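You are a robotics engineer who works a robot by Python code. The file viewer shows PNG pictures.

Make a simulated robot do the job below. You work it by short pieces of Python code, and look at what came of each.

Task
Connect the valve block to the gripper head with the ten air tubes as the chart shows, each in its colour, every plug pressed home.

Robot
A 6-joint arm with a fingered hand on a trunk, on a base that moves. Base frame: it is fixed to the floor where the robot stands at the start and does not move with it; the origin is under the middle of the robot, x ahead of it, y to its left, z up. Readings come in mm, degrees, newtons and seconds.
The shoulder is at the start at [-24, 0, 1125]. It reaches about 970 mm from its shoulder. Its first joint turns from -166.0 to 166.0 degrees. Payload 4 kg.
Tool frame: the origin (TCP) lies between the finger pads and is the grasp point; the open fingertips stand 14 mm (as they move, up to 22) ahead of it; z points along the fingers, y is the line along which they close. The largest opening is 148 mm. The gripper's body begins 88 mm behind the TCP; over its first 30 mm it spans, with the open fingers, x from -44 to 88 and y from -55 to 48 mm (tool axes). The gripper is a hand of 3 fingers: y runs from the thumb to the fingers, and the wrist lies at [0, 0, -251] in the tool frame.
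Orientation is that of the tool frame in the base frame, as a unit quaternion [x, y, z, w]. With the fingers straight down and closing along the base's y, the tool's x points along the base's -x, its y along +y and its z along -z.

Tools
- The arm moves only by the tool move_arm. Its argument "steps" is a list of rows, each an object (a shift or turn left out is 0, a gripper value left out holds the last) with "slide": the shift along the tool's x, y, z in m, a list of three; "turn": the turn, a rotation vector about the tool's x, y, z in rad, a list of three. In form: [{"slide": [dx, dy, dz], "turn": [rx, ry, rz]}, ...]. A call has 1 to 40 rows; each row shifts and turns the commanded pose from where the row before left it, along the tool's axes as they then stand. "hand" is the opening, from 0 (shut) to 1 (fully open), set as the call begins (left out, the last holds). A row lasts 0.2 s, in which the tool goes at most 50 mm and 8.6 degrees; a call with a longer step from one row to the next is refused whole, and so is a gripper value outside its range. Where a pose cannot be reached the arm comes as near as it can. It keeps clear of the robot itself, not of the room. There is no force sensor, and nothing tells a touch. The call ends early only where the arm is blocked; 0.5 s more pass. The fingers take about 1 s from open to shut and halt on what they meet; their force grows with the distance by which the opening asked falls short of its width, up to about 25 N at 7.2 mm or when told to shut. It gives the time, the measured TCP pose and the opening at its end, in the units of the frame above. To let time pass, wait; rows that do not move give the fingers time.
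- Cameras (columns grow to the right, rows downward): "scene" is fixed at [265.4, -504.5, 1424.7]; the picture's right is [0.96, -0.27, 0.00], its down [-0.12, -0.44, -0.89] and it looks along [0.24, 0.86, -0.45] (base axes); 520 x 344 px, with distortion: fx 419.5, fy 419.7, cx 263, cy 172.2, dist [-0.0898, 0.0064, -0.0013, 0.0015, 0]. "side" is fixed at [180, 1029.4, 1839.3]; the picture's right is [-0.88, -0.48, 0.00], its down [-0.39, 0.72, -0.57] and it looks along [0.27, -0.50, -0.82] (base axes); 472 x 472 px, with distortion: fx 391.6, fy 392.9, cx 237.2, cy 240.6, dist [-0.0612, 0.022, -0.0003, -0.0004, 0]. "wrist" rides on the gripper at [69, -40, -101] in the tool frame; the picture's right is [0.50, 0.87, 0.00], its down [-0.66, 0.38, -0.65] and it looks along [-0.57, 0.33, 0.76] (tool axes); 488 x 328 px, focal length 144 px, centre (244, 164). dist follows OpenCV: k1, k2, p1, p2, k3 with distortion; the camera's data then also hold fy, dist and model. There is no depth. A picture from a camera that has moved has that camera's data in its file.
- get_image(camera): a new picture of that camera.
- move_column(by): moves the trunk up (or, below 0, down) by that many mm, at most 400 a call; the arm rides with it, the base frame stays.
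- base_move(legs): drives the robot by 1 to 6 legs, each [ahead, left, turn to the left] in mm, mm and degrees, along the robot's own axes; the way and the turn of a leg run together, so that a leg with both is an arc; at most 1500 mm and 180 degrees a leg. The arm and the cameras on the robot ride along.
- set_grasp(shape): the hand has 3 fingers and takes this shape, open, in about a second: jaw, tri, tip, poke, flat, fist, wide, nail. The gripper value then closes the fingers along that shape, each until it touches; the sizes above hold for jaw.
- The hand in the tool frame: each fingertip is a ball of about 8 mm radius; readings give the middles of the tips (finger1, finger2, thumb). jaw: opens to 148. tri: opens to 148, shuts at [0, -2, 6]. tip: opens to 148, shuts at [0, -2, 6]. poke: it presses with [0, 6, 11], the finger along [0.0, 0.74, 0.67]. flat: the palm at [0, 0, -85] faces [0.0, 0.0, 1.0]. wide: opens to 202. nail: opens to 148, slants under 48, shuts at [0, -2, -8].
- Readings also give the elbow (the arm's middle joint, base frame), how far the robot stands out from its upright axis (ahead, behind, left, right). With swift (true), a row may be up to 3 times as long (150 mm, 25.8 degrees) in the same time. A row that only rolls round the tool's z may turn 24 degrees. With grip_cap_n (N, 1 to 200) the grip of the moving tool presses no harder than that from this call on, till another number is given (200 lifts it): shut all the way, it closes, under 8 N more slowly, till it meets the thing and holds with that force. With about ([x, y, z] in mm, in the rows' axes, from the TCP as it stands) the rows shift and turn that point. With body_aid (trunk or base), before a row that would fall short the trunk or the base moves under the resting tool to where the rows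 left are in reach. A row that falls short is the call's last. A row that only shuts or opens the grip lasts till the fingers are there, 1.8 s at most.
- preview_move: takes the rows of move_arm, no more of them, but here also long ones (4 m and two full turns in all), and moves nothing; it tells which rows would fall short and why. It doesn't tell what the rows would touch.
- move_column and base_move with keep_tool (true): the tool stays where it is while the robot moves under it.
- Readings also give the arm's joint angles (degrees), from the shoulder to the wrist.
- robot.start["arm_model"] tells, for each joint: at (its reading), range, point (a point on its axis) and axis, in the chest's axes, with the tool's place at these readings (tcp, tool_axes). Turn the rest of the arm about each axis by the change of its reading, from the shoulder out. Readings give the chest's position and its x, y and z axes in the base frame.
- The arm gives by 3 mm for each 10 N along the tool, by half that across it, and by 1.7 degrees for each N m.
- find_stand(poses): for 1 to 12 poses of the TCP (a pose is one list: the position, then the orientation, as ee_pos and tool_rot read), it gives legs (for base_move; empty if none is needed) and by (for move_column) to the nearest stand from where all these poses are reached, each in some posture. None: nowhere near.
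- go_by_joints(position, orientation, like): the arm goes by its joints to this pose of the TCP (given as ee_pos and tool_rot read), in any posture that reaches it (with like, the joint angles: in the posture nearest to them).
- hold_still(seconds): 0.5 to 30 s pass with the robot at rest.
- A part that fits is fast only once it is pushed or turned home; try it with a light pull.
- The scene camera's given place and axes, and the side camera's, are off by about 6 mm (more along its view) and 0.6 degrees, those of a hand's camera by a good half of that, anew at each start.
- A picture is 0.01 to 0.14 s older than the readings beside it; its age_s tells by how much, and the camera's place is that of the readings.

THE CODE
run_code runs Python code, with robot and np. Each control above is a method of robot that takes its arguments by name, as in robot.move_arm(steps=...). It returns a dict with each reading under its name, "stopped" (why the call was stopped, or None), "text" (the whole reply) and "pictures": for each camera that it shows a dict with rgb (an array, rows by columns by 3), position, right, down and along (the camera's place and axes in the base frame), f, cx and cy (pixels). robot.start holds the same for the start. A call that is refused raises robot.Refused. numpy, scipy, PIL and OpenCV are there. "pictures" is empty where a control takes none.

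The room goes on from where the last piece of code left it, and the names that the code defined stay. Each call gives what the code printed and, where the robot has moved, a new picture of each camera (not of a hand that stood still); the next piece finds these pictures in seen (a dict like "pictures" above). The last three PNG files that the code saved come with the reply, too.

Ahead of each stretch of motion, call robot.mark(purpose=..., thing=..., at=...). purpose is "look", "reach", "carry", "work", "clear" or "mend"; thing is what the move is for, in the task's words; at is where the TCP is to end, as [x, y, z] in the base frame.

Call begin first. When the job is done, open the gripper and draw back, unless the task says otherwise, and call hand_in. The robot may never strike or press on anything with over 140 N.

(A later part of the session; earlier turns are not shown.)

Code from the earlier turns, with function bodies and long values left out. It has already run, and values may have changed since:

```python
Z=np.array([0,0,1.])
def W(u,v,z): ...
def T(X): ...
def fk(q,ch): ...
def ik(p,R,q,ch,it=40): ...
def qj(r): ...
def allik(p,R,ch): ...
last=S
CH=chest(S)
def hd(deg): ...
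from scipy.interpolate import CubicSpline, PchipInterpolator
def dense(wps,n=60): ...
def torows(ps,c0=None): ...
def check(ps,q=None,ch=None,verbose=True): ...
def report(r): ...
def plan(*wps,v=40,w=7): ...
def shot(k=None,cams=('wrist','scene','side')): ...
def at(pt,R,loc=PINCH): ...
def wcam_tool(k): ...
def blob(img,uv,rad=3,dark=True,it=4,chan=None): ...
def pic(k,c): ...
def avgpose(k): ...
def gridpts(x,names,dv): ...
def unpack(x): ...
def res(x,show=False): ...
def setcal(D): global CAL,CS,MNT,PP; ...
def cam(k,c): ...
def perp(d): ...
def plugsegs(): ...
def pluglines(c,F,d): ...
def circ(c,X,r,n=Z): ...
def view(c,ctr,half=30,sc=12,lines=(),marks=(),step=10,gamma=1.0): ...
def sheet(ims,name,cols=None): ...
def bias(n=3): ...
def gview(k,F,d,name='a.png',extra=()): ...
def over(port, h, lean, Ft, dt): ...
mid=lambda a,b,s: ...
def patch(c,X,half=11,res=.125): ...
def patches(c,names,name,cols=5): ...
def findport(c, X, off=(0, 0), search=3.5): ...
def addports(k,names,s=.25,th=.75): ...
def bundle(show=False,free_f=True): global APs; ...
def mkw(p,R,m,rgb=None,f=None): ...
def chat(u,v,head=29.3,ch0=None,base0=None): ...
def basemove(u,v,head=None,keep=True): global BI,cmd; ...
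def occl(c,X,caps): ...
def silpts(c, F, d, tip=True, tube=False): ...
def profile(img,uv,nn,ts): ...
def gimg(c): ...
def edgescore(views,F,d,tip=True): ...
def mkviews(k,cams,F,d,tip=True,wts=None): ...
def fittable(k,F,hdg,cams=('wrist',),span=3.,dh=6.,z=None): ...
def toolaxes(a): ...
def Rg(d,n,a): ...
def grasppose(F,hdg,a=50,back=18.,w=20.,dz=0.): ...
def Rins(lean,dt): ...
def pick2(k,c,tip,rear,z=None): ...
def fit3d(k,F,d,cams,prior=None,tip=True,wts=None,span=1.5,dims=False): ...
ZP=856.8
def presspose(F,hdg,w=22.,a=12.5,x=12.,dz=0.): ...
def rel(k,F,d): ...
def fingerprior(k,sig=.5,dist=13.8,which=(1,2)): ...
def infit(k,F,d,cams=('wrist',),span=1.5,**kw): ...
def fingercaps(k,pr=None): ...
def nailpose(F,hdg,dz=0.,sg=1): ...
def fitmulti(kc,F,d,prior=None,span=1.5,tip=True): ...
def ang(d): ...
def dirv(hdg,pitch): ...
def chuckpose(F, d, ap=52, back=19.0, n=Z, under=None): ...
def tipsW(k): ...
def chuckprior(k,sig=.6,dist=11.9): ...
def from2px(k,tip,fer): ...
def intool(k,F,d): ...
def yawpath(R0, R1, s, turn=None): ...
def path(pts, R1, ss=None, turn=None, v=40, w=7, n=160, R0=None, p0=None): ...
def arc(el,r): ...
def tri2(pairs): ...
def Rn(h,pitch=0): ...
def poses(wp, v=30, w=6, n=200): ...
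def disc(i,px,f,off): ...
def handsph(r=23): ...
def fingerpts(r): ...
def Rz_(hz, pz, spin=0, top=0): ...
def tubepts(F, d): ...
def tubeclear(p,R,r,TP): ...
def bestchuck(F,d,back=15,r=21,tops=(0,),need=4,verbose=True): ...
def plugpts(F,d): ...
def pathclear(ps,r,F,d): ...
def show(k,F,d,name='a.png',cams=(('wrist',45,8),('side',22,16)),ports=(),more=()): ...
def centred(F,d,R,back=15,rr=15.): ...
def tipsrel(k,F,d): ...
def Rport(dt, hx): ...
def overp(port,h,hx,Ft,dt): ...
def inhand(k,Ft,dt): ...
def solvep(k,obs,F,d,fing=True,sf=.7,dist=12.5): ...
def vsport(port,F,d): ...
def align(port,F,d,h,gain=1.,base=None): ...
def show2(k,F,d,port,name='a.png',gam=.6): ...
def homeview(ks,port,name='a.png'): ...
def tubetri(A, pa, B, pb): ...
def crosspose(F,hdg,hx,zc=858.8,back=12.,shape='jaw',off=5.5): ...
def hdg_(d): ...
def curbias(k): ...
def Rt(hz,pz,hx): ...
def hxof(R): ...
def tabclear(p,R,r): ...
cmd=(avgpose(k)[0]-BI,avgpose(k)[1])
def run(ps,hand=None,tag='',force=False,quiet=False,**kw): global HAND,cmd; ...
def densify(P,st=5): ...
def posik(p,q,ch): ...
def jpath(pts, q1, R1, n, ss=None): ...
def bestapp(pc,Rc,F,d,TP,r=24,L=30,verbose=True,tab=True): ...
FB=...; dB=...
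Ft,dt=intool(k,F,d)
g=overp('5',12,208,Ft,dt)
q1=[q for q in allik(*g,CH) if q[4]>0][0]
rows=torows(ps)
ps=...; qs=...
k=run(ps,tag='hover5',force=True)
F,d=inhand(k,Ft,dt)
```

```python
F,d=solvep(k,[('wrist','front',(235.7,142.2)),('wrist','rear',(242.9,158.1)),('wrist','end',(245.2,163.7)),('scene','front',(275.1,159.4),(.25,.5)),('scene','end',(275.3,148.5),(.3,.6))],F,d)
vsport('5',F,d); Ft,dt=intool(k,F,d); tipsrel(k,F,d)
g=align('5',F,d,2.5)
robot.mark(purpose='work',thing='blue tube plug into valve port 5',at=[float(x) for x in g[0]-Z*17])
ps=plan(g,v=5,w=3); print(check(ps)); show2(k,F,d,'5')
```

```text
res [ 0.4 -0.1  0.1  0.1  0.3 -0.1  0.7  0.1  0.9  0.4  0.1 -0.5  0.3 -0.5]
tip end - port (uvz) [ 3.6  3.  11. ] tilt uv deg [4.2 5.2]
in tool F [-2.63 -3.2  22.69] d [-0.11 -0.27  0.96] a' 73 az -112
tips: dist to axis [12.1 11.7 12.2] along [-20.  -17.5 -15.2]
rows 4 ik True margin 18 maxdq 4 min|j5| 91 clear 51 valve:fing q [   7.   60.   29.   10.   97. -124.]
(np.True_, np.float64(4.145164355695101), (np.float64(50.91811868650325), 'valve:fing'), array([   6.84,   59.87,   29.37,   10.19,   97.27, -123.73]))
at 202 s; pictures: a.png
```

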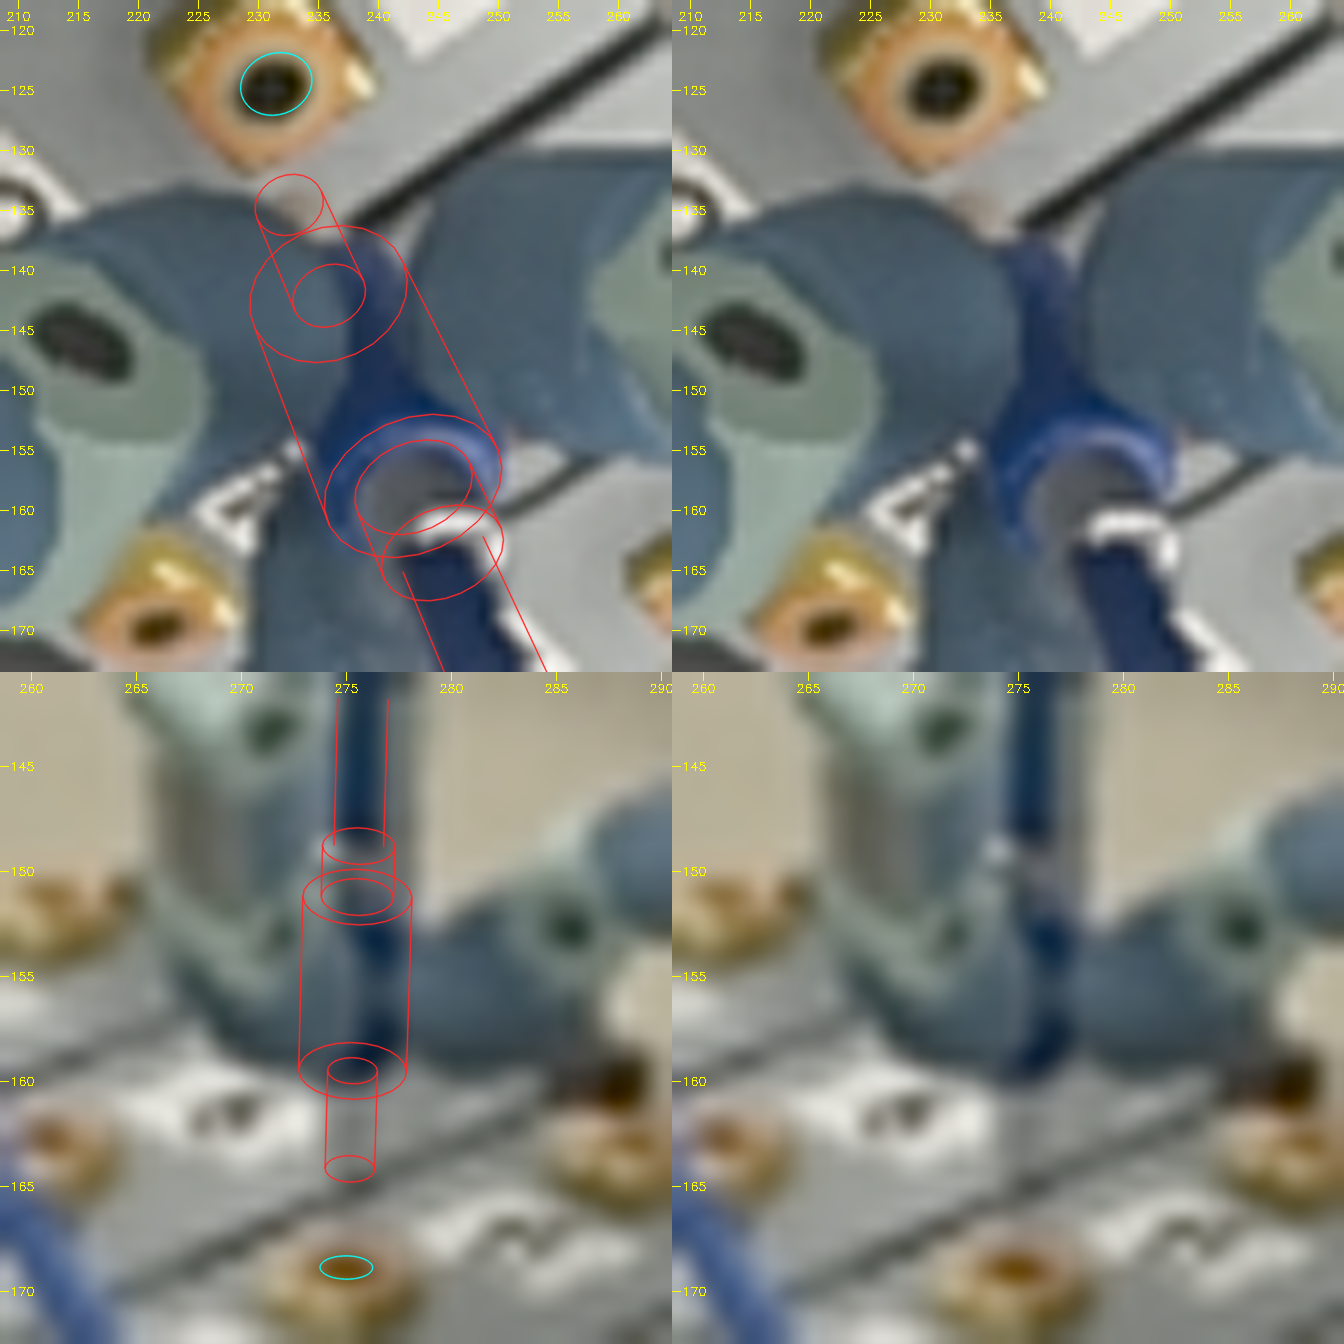

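```python
dport=cam(k,'wrist').onz(np.array([231.,124.9]),PP['5'][2])-PP['5']; print(T(dport))
g=align('5',F,d,2.5,gain=.85); g=(g[0]+dport,g[1])
k=run(plan(g,v=5,w=3),tag='align5',force=True,quiet=True); shot(); print(T(curbias(k)),T(curbias(k-1)))
F,d=inhand(k,Ft,dt); vsport('5',F,d); show2(k,F,d,'5')
```

```text
[0.69 0.06 0.  ]
t=203.3 stop: None TCP(uvz) [687.74  92.69 987.8 ] err(uvz) [ 2.42  1.18 -3.31] rot [-0.05  0.12 -0.25] w 9.3 [[11.2, 4.6, 5.5], [-11.1, 6.9, 6.3], [0.1, -10.9, 5.0]] q [   7.   61.   28.   11.   97. -124.]
[ 3.19  1.06 -3.01] [ 2.66  1.36 -2.09]
tip end - port (uvz) [ 1.2 -0.2  1.8] tilt uv deg [0.3 0.5]
at 203 s; pictures: scene, wrist, side, a.png
```

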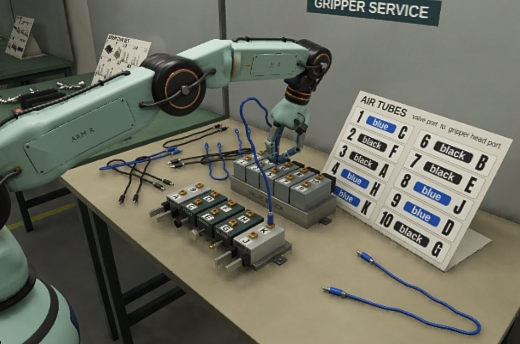

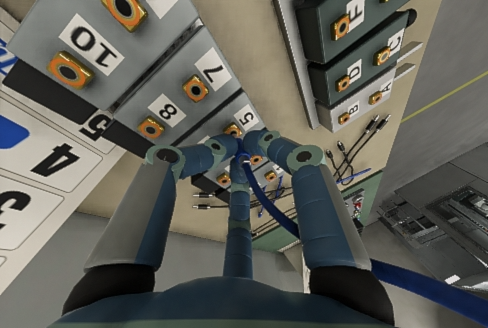

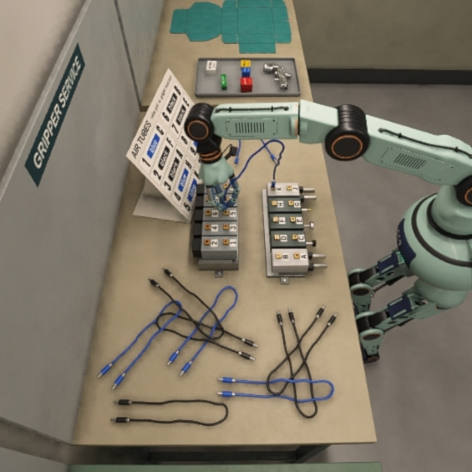

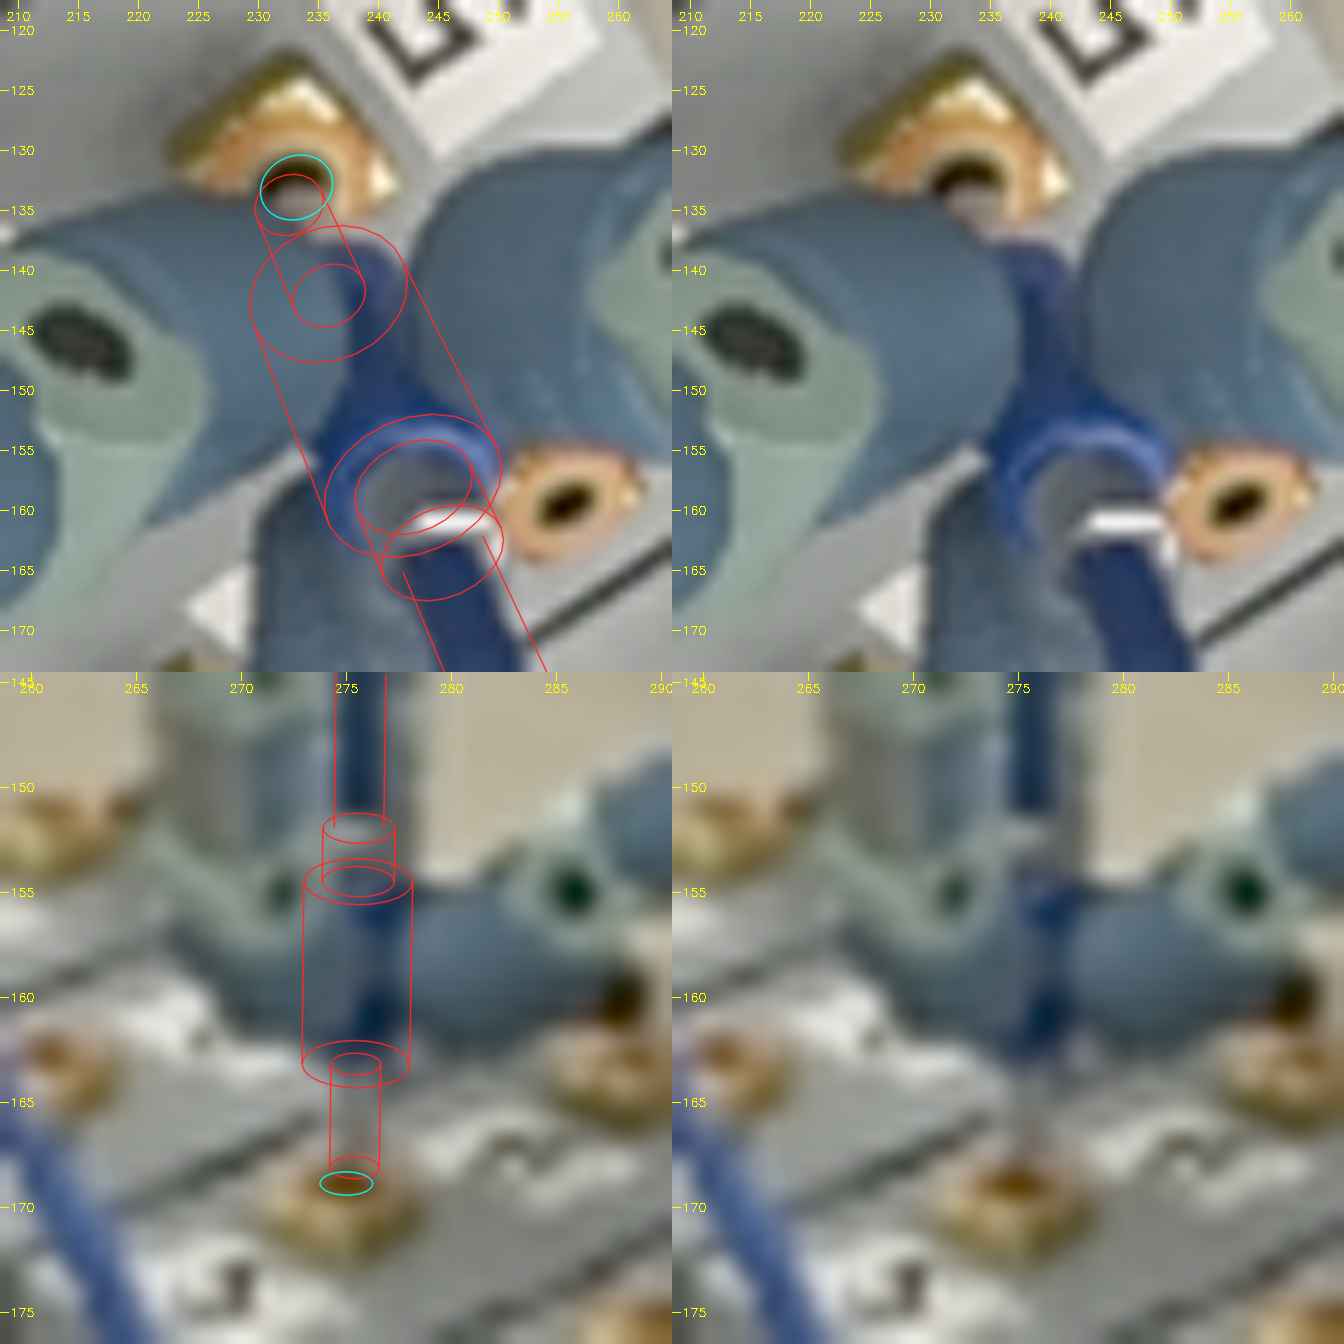

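```python
p,R=cmd; p1=p+W(-0.9,0.1,0)
k=run([(p1,R),(p1-Z*2,R),(p1-Z*4,R),(p1-Z*6,R),(p1-Z*7,R)],tag='ins5',force=True,quiet=True); shot(); print(T(curbias(k)))
F,d=inhand(k,Ft,dt); vsport('5',F,d); show2(k,F,d,'5')
```

```text
t=204.6 stop: None TCP(uvz) [688.4   93.24 983.9 ] err(uvz) [ 3.98  1.63 -0.21] rot [-0.05  0.12 -0.25] w 9.1 [[11.2, 4.6, 5.5], [-11.1, 6.9, 6.3], [0.1, -10.9, 5.0]] q [   7.   60.   30.   11.   96. -124.]
[ 3.81  2.05 -1.07]
tip end - port (uvz) [ 0.9  0.9 -3.2] tilt uv deg [0.4 0.6]
at 205 s; pictures: scene, wrist, side, a.png
```

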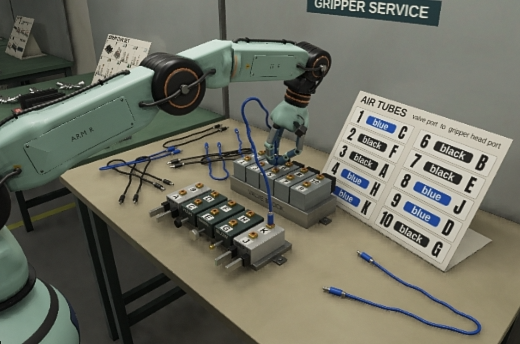

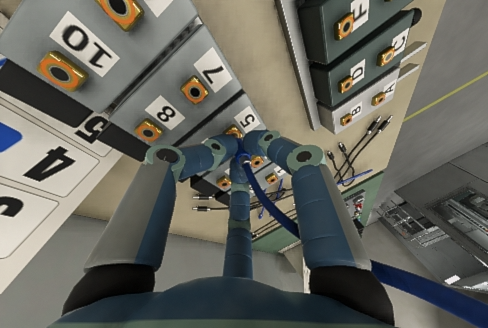

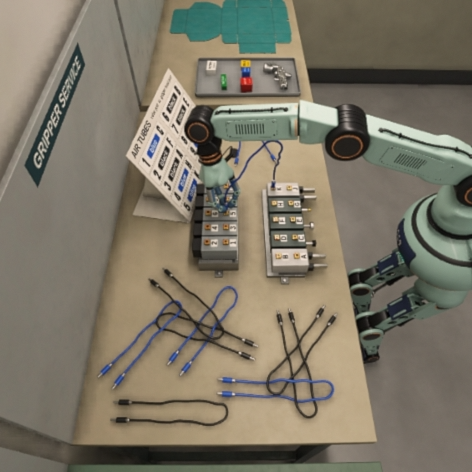

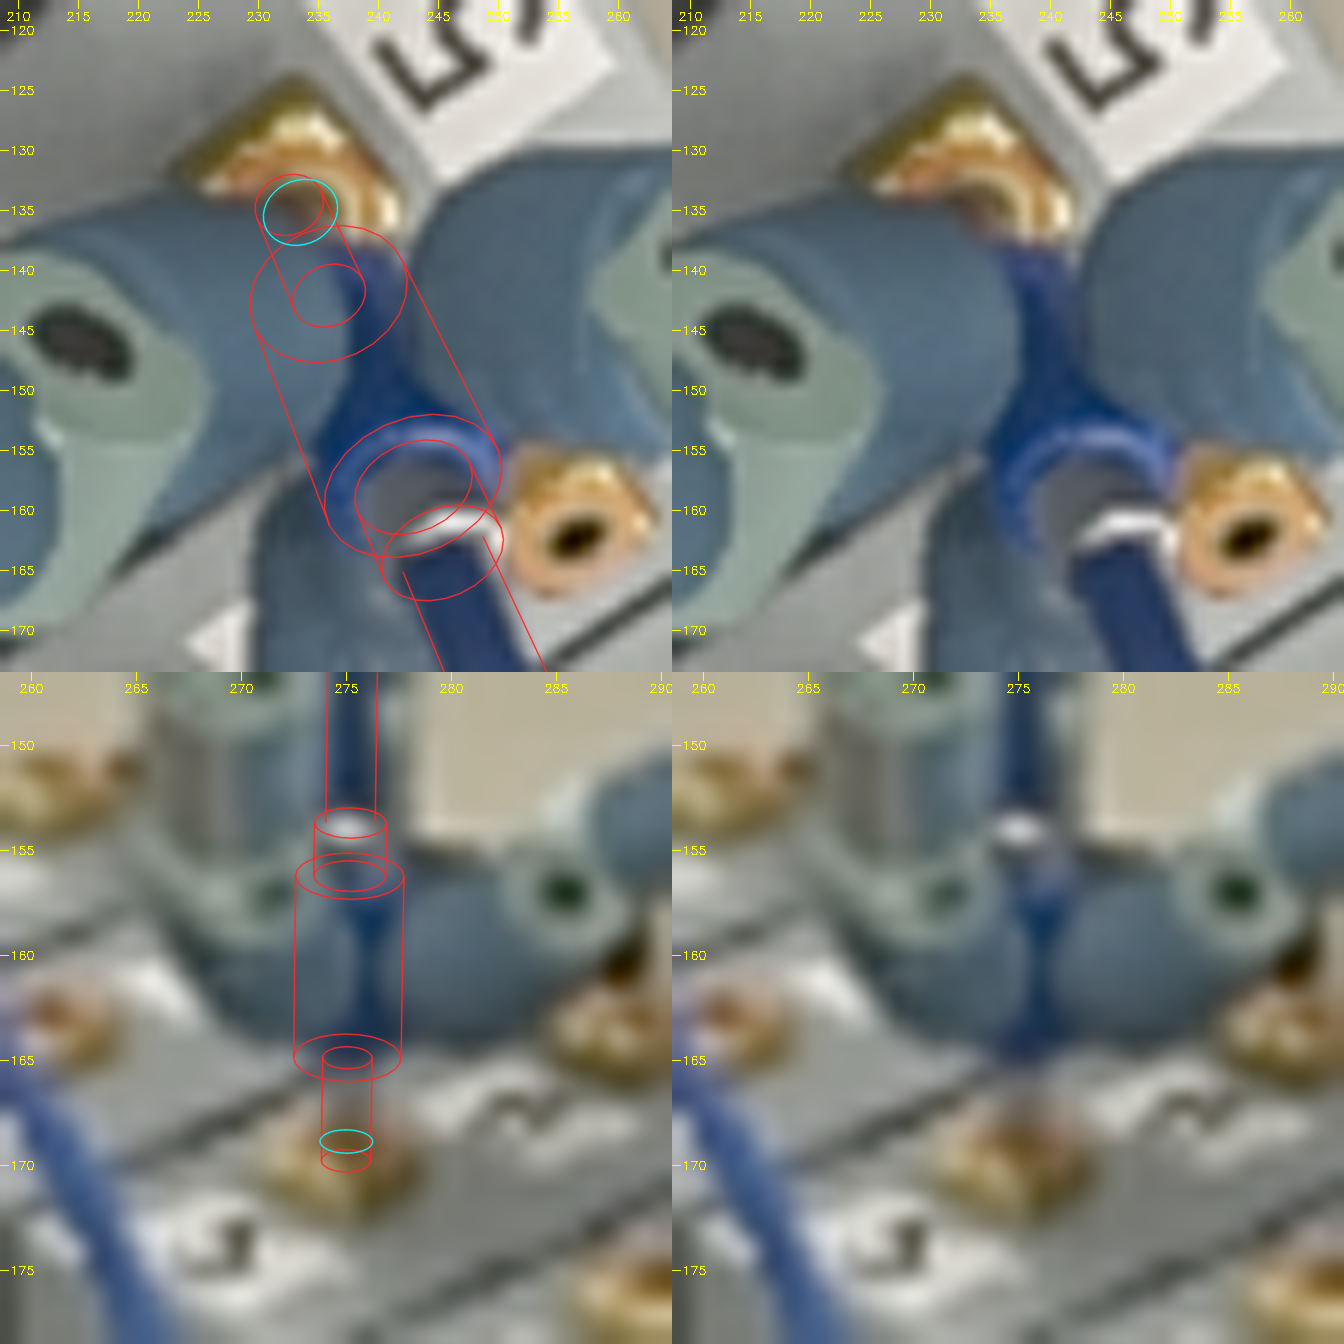

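```python
def presshome(port,depth,cap=12,pull=13.):
    p,R=cmd; n=int(np.ceil(depth/2.6))
    k1=run([(p,R)]+[(p-Z*t,R) for t in np.linspace(0,depth,n+1)[1:]],tag='press'+port,force=True,quiet=True,grip_cap_n=cap); shot(); print('press give',T(curbias(k1)-BI0).round(1))
    return k1
def pulltest(port,pull=13.):
    p,R=cmd; robot.mark(purpose='work',thing='light pull on the plug in port '+port,at=[float(x) for x in p+Z*pull])
    k2=run([(p+Z*t,R) for t in (pull*.35,pull*.7,pull*.9,pull)],tag='pull'+port,force=True,quiet=True); shot(); print('pull give',T(curbias(k2)-BI0).round(1)); return k2
BI0=curbias(k-1)
k1=presshome('5',18.5); F,d=inhand(k1,Ft,dt); vsport('5',F,d); homeview([k1],'5')
```

```text
t=206.8 stop: None TCP(uvz) [688.21  93.11 968.8 ] err(uvz) [3.79 1.51 3.19] rot [-0.04 -0.35 -0.15] w 9.0 [[11.0, 4.7, 5.8], [-10.5, 7.1, 5.2], [0.5, -9.5, 4.9]] q [   7.   60.   32.   11.   94. -125.]
press give [ 0.1 -0.6  6.3]
tip end - port (uvz) [  0.5  -0.7 -17.4] tilt uv deg [0.7 0.6]
at 207 s; pictures: scene, wrist, side, a.png
```

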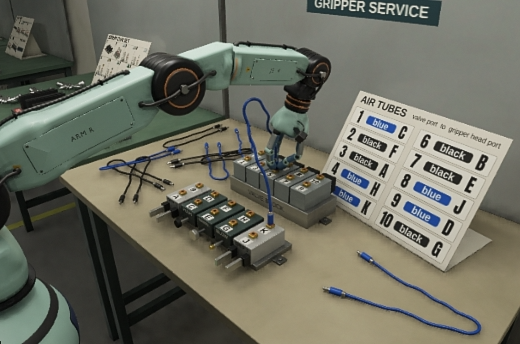

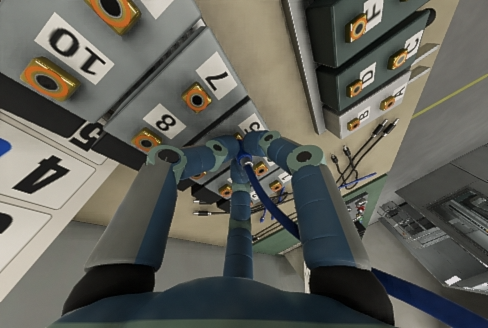

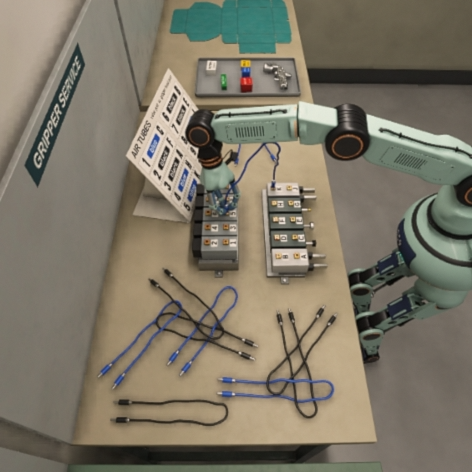

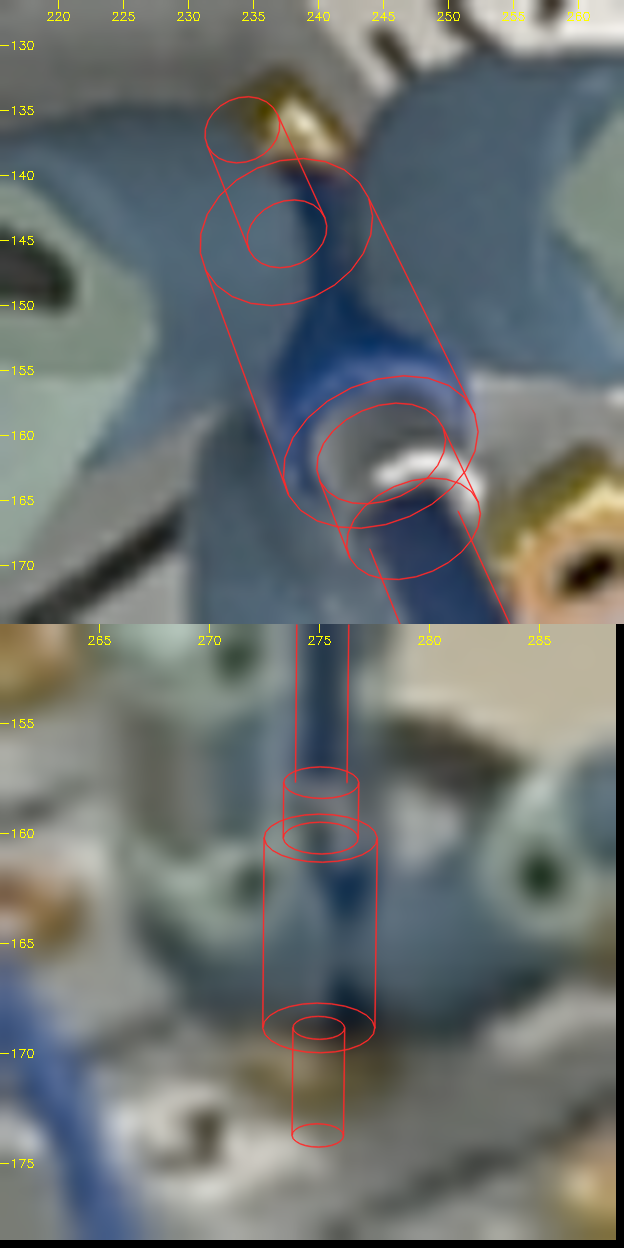

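```python
k2=pulltest('5',12.5); homeview([k1,k2],'5')
```

```text
t=207.7 stop: None TCP(uvz) [687.79  93.58 971.8 ] err(uvz) [ 3.37  1.97 -6.31] rot [-0.17  0.01 -0.25] w 8.2 [[11.5, 4.5, 5.7], [-10.6, 6.2, 6.4], [0.5, -10.1, 5.2]] q [   7.   60.   32.   11.   94. -124.]
pull give [ 0.3  1.2 -3.8]
at 208 s; pictures: scene, wrist, side, a.png
```

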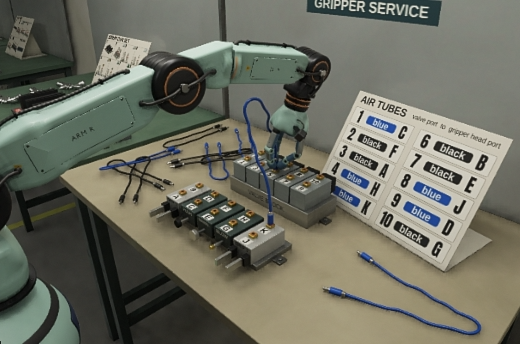

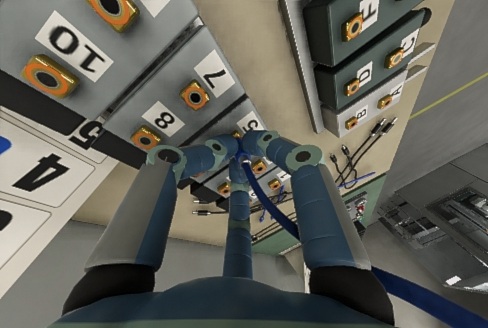

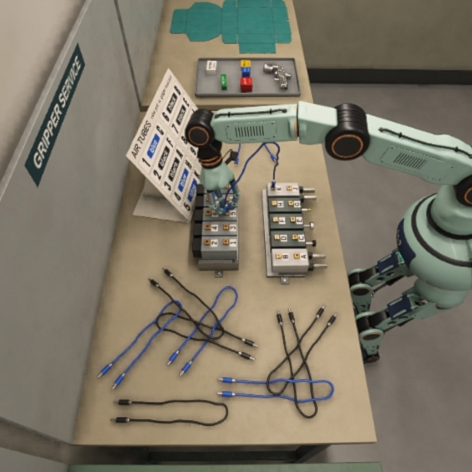

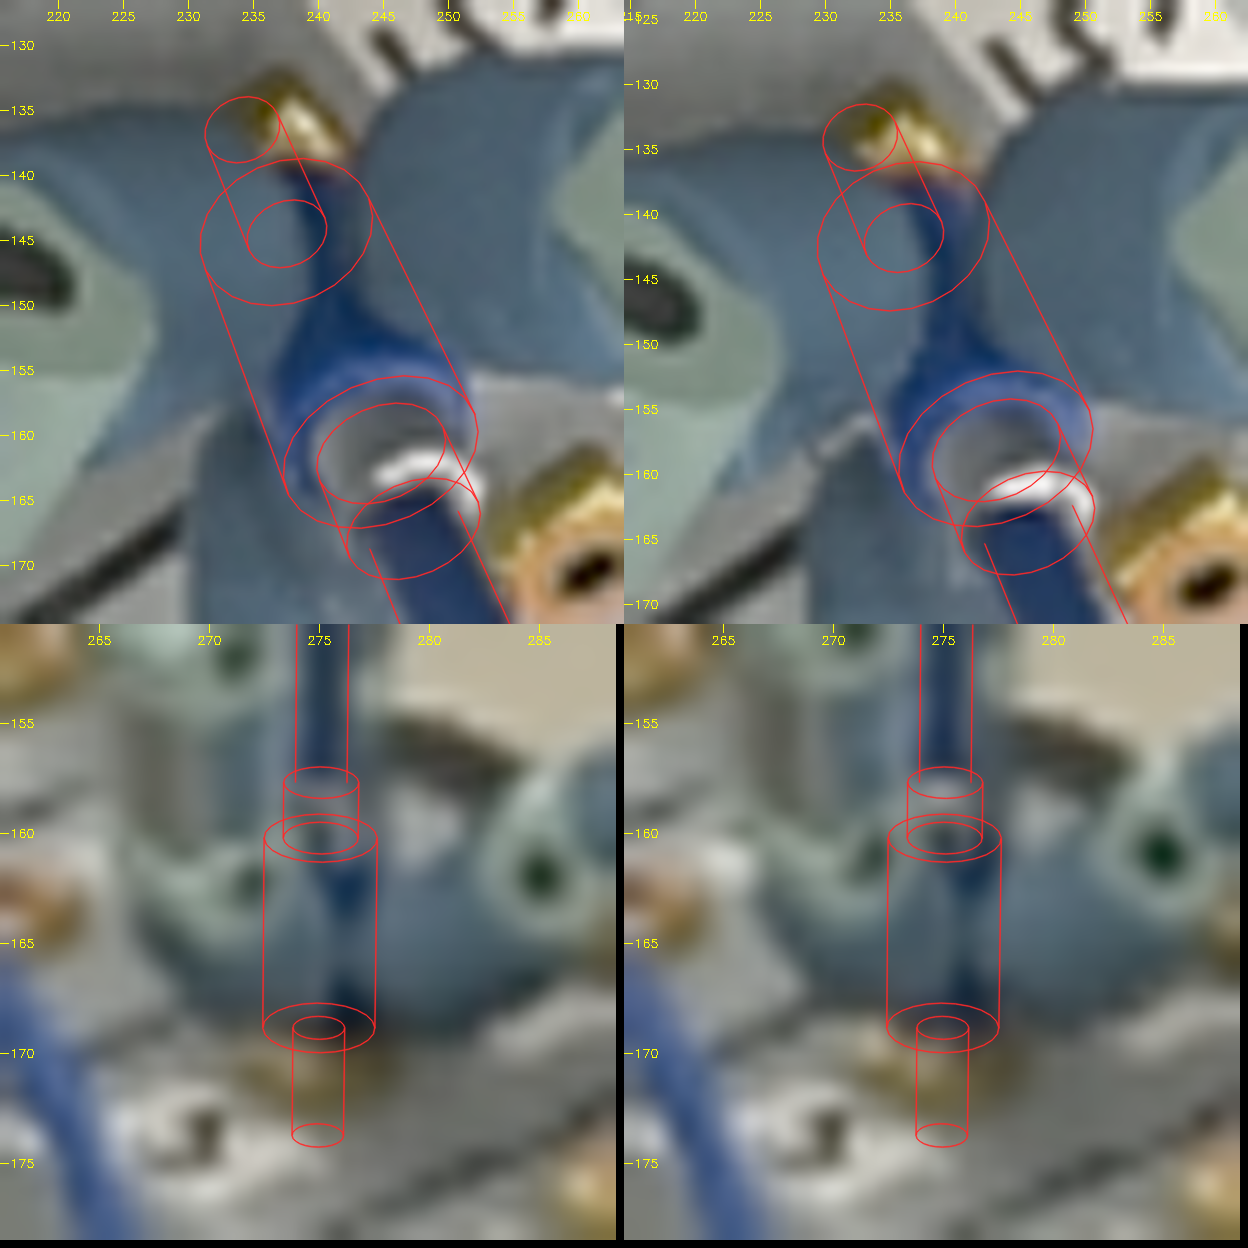

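```python
s=cam(k2,'scene')
F2,h2=fittable(k2,W(513,-209,ZP),113,('scene','side'),2.)
p,R=cmd
robot.mark(purpose='clear',thing='blue tube plug in valve port 5',at=[float(x) for x in p+W(-10,-70,60)])
k=run([(p-Z*4,R)],tag='relax',force=True,quiet=True)
p,R=cmd; Rv=Rn(205)
ps=[(p,R),(p+Z*2,R)]+poses([(p+W(0,-4,18),R),(p+W(0,-25,48),mid(R,Rv,.3)),(p+W(-8,-85,70),mid(R,Rv,.8)),(W(660,-110,1040),Rn(195))],v=24,w=6)[1:]
k=run(ps,hand=36/148,tag='rel5',force=True); shot()
homeview([k],'5','b.png')
```

```text
plug [ 516.61 -215.73  856.8 ] hdg 107.8 shift [-7.56  0.39 -1.73] vis [52, 49]
t=208.1 stop: None TCP(uvz) [687.9   93.17 971.6 ] err(uvz) [ 3.48  1.57 -2.51] rot [-0.14 -0.   -0.1 ] w 8.2 [[11.5, 4.5, 5.7], [-10.6, 6.2, 6.4], [0.5, -10.1, 5.2]] q [   7.   60.   32.   11.   94. -124.]
rows 13 ik True margin 20 maxdq 6 min|j5| 78 clear 34 valve:fing q [  22.   45.   49.    3.   78. -127.]
t=211.7 stop: None TCP(uvz) [ 663.99 -109.22 1037.5 ] err(uvz) [ 3.99  0.78 -2.5 ] rot [-0.03 -0.23 -0.14] w 35.6 [[21.1, 13.4, 5.6], [-22.5, 13.0, 5.7], [0.2, -25.9, 5.5]] q [  22.   46.   48.    3.   78. -127.]
at 212 s; pictures: scene, wrist, side, b.png
```

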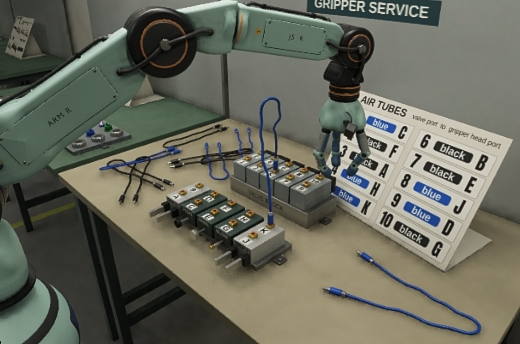

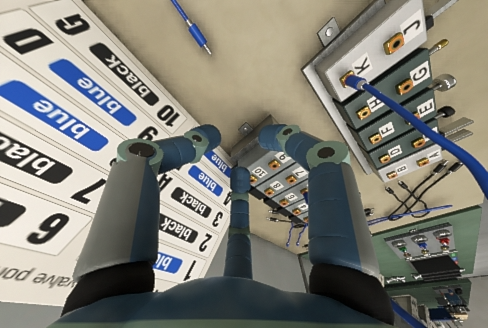

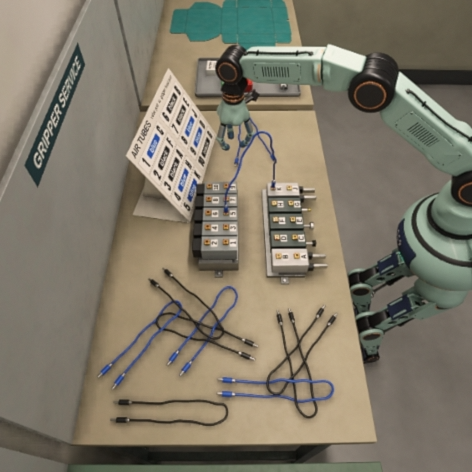

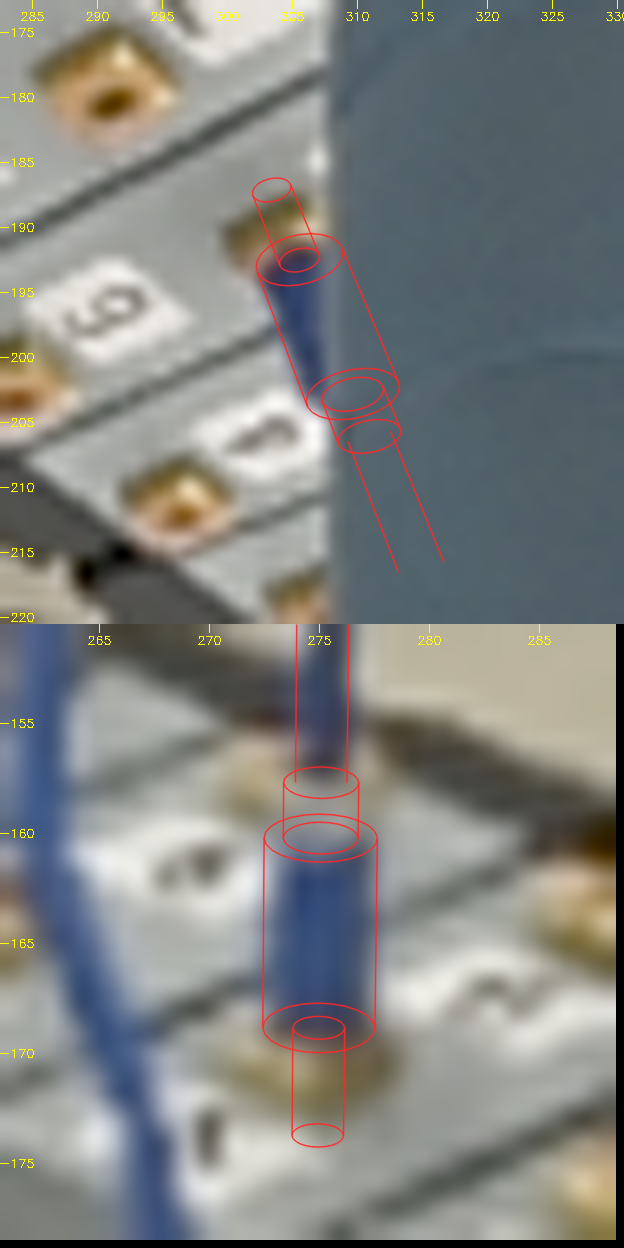

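```python
s=cam(k,'scene'); c=cam(k,'wrist'); sd=cam(k,'side')
sheet([view(s,(272,160),70,7,step=10),view(sd,(250,170),48,10,step=10)],'a.png')
F,d=solvep(k,[('scene','tip',(323.5,289)),('scene','fer',(343,294.5)),('side','mid',(272.8,157.5),1.)],W(513,-209,ZP),hd(113),fing=False); print(T(F),ang(d))
F[2]=ZP; FA,hA=fittable(k,F,hdg_(d),('scene',),2.)
show(k,FA,hd(hA),'b.png',cams=(('scene',20,18),))
```

```text
res [-0. -0.  0. -0.  0.  0.]
[ 517.44 -216.29  851.98] hdg 101.1 pitch -9.2
plug [ 517.02 -216.78  856.8 ] hdg 103.2 shift [-0.39  0.08  0.69] vis [52]
at 212 s; pictures: a.png, b.png
```

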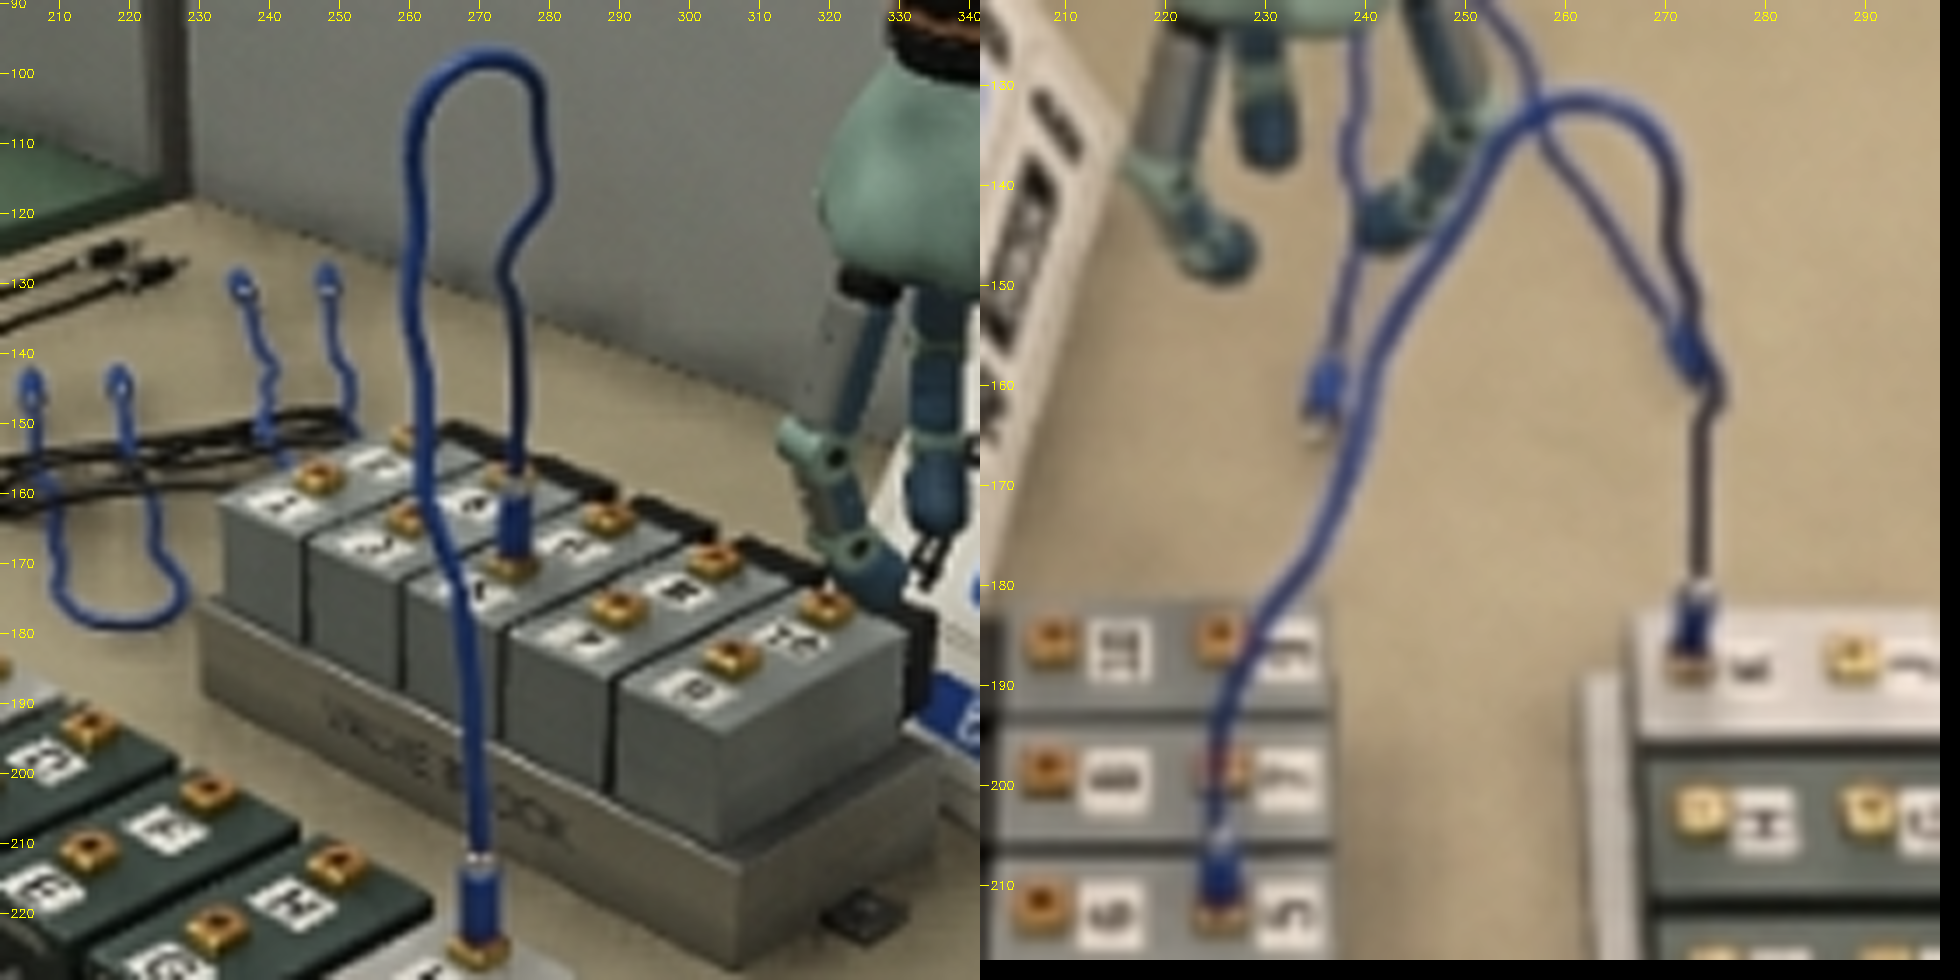

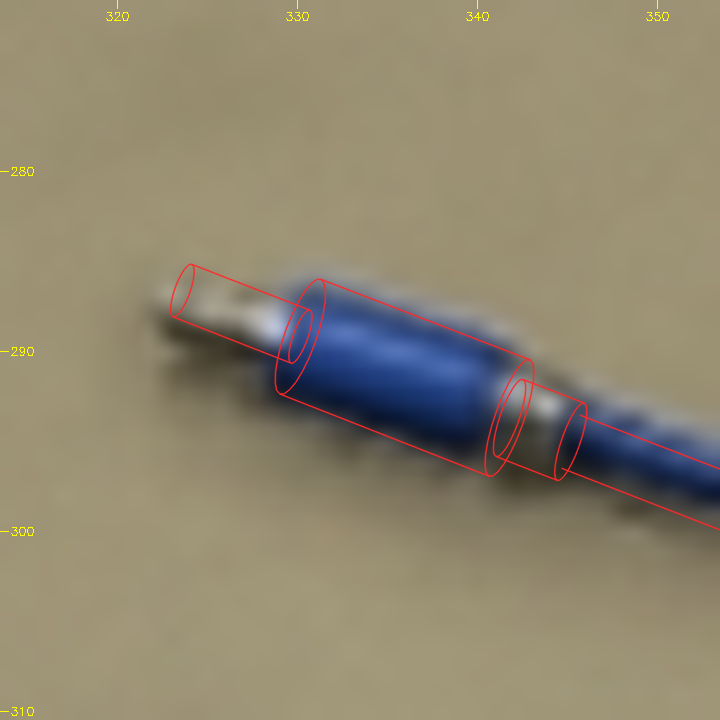

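```python
ARCH={}
def archfit(name,pa,pb,tops,n=5):
    # simple arch model through two ports and measured points
    P=[PP[pa],PP[pa]+Z*31,PP[pa]+Z*60]+list(tops)+[PP[pb]+Z*60,PP[pb]+Z*31,PP[pb]]; P=np.array(P); t=np.r_[0,np.cumsum(np.linalg.norm(np.diff(P,axis=0),axis=1))]
    ARCH[name]=PchipInterpolator(t,P)(np.arange(0,t[-1],n)); print(name,'length',round(t[-1]-62))
SD=[(273.3,178),(273.3,166),(275,161),(272.5,152),(270.5,142),(269,135),(262,131.5),(255,134.5),(249,145),(242,155),(239,165),(235,176),(229,184),(225.5,193),(225,203)]
l1=tubetri(s,[(269,185),(264,166),(261,145),(260.5,125),(261.5,108)],sd,SD[:7]); l2=tubetri(s,[(271,98),(278,104),(279,117),(274,128),(275.5,142)],sd,SD[6:])
archfit('5K','K','5',list(l1)+list(l2))
def armpts(p,R,q,ch=None):
    pts=fk(q,ch or CH)[2]; return np.array([np.r_[pts[2]+(pts[4]-pts[2])*a,52] for a in np.linspace(0,1,9)]+[np.r_[p-R[:,2]*z,r] for z,r in [(150,36),(190,40),(225,48)]])
def archclear(ps,r=24,skip=(),extra=None,q=None):
    O=[v for n,v in ARCH.items() if n not in skip]+([extra] if extra is not None else []); out=[]
    if not O: return [999]
    O=np.vstack(O); q=qj(last) if q is None else q
    for p,R in ps:
        q,_=ik(p,R,q,CH); A=armpts(p,R,q)
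        out.append(int(min(tubeclear(p,R,r,O),(np.linalg.norm(A[:,None,:3]-O[None],axis=2).min(1)-A[:,3]-3).min())))
    return out
BI=W(1.5,0.8,-2.5)
g=crosspose(FA,hA,43,858.8+14)
ps=path([W(600,-185,990),g[0]+W(6,0,30),g[0]],g[1],ss=[.5,.95,1],turn=-152,v=30,w=8.3); print(archclear(ps))
robot.mark(purpose='reach',thing='second blue tube, first plug',at=[float(x) for x in g[0]-Z*14])
k=run(ps,hand=32/148,tag='preX'); shot()
FA,hA=fittable(k,FA,hA,('wrist','scene'),1.5); show(k,FA,hd(hA),cams=(('wrist',40,9),('scene',24,15)))
```

```text
(269, 185) [ 543.  -24. 1004.] 0.1
(264, 166) [ 543.   -9. 1043.] 0.0
(261, 145) [ 550.    6. 1083.] 0.0
(260.5, 125) [ 559.   17. 1122.] 0.0
(261.5, 108) [ 566.   21. 1156.] 0.1
(271, 98) [ 622.   48. 1159.] 0.1
(278, 104) [ 598.    5. 1161.] 0.0
(279, 117) [ 640.   41. 1113.] 0.1
(274, 128) [ 658.   74. 1074.] 0.1
(275.5, 142) [ 684.   93. 1025.] 0.1
5K length 566
[84, 90, 96, 101, 101, 102, 104, 106, 109, 113, 114, 109, 104, 101, 98, 97, 96, 96, 93, 90, 90]
rows 21 ik True margin 37 maxdq 7 min|j5| 48 clear 47 table:fing q [37. 44. 82.  6. 48.  6.]
t=216.3 stop: None TCP(uvz) [ 516.73 -228.4   878.2 ] err(uvz) [ 3.83  2.12 -3.1 ] rot [ 0.26 -0.2  -0.07] w 32.1 [[19.8, 12.2, 6.2], [-19.7, 12.0, 5.6], [0.2, -24.1, 5.9]] q [37. 45. 82.  7. 48.  6.]
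plug [ 518.64 -216.34  856.8 ] hdg 100.4 shift [ 0.07 -1.08 -0.95] vis [48, 31]
at 216 s; pictures: scene, wrist, side, a.png
```

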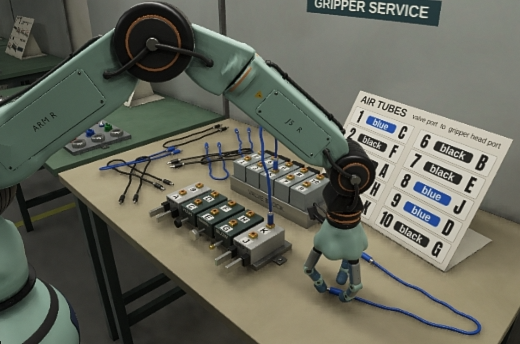

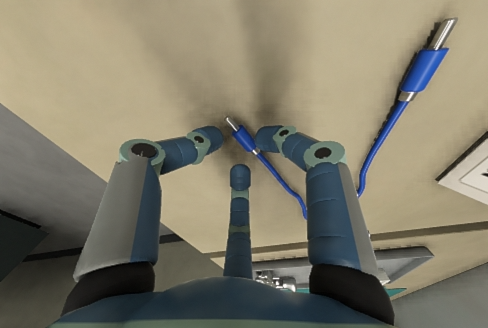

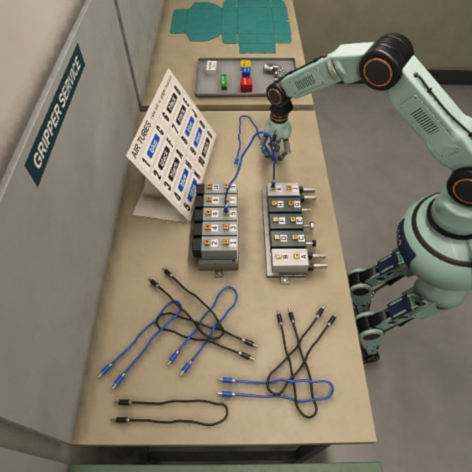

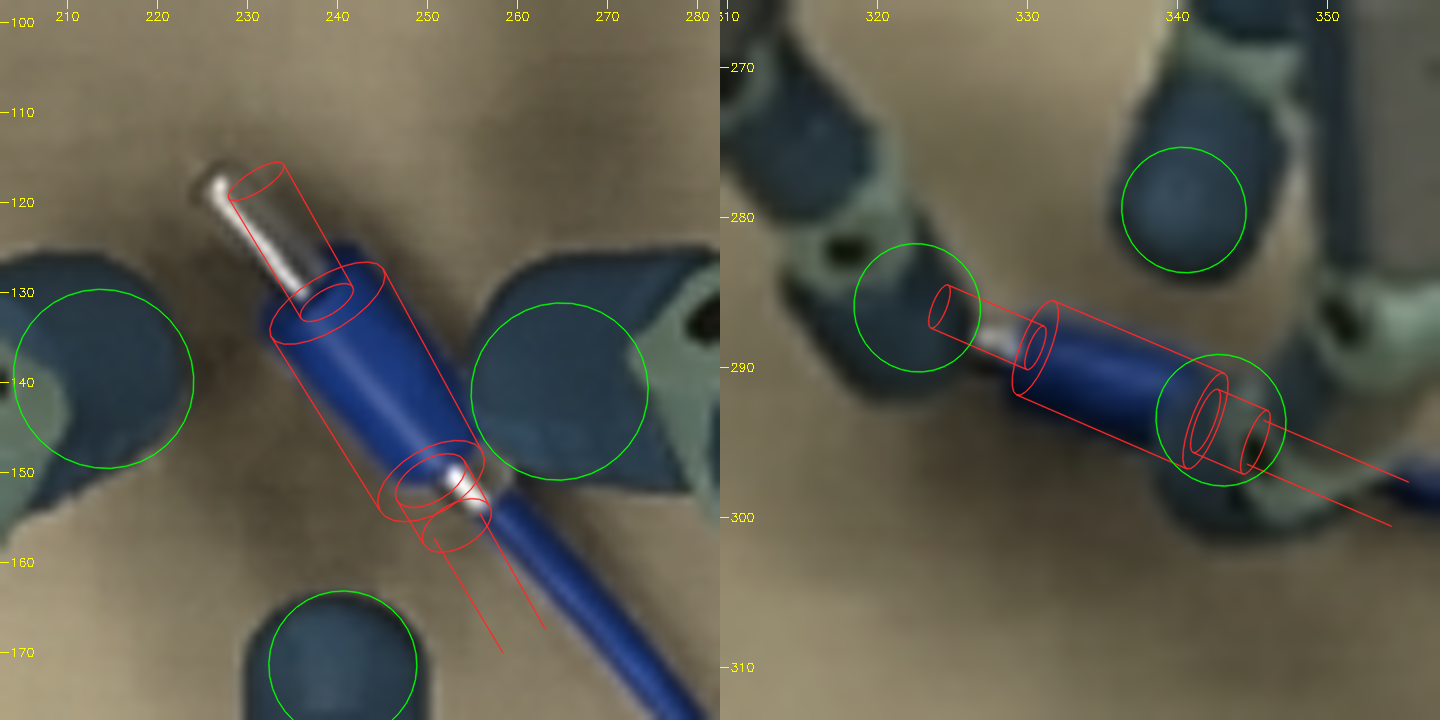

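```python
def flat2(k,tip,fer,c_='wrist',z=None):
    cc=cam(k,c_); z=ZP if z is None else z; a=cc.onz(np.array(tip,float),z); b=cc.onz(np.array(fer,float),z); d=(a-b)/np.linalg.norm(a-b)
    F=(a+b)/2+d*(27.8-14)/2; print('F',T(F).round(1),'hdg %.1f len %.1f (41.8)'%(hdg_(d),np.linalg.norm(a-b))); return F,hdg_(d)
FA,hA=flat2(k,(227.3,117),(254,151.5))
def pickx(F,h,hx,zc=858.3,cap=8):
    g=crosspose(F,h,hx,zc)
    k1=run(plan(g,v=7),tag='downX',force=True,quiet=True)
    k=run([cmd]*5,hand=0,tag='shutX',force=True,quiet=True,grip_cap_n=cap); shot(); tipsrel(k,F,hd(h)); print(T(tipsW(k))[:,2].round(1)); return k
BI=W(2.8,1.5,-2.7)
k=pickx(FA,hA,43); show(k,FA,hd(hA),cams=(('wrist',40,9),))
```

```text
F [ 517.8 -215.1  856.8] hdg 107.6 len 42.9 (41.8)
t=217.5 stop: None TCP(uvz) [ 516.16 -228.19  864.6 ] err(uvz) [ 2.77  1.52 -2.4 ] rot [ 0.17 -0.32 -0.12] w 32.2 [[19.8, 12.2, 6.2], [-19.7, 12.0, 5.6], [0.2, -24.1, 5.9]] q [37. 46. 82.  7. 47.  2.]
t=219.2 stop: None TCP(uvz) [ 516.4  -227.76  864.5 ] err(uvz) [ 3.02  1.95 -2.5 ] rot [ 0.17 -0.32 -0.12] w 14.2 [[13.9, 9.0, 5.5], [-8.0, 2.5, 3.3], [-0.5, -12.1, 4.8]] q [37. 46. 82.  7. 47.  2.]
tips: dist to axis [11.7 11.7 11.9] along [-12.3 -17.6  -1.2]
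[859.2 861.3 859.8]
at 219 s; pictures: scene, wrist, side, a.png
```

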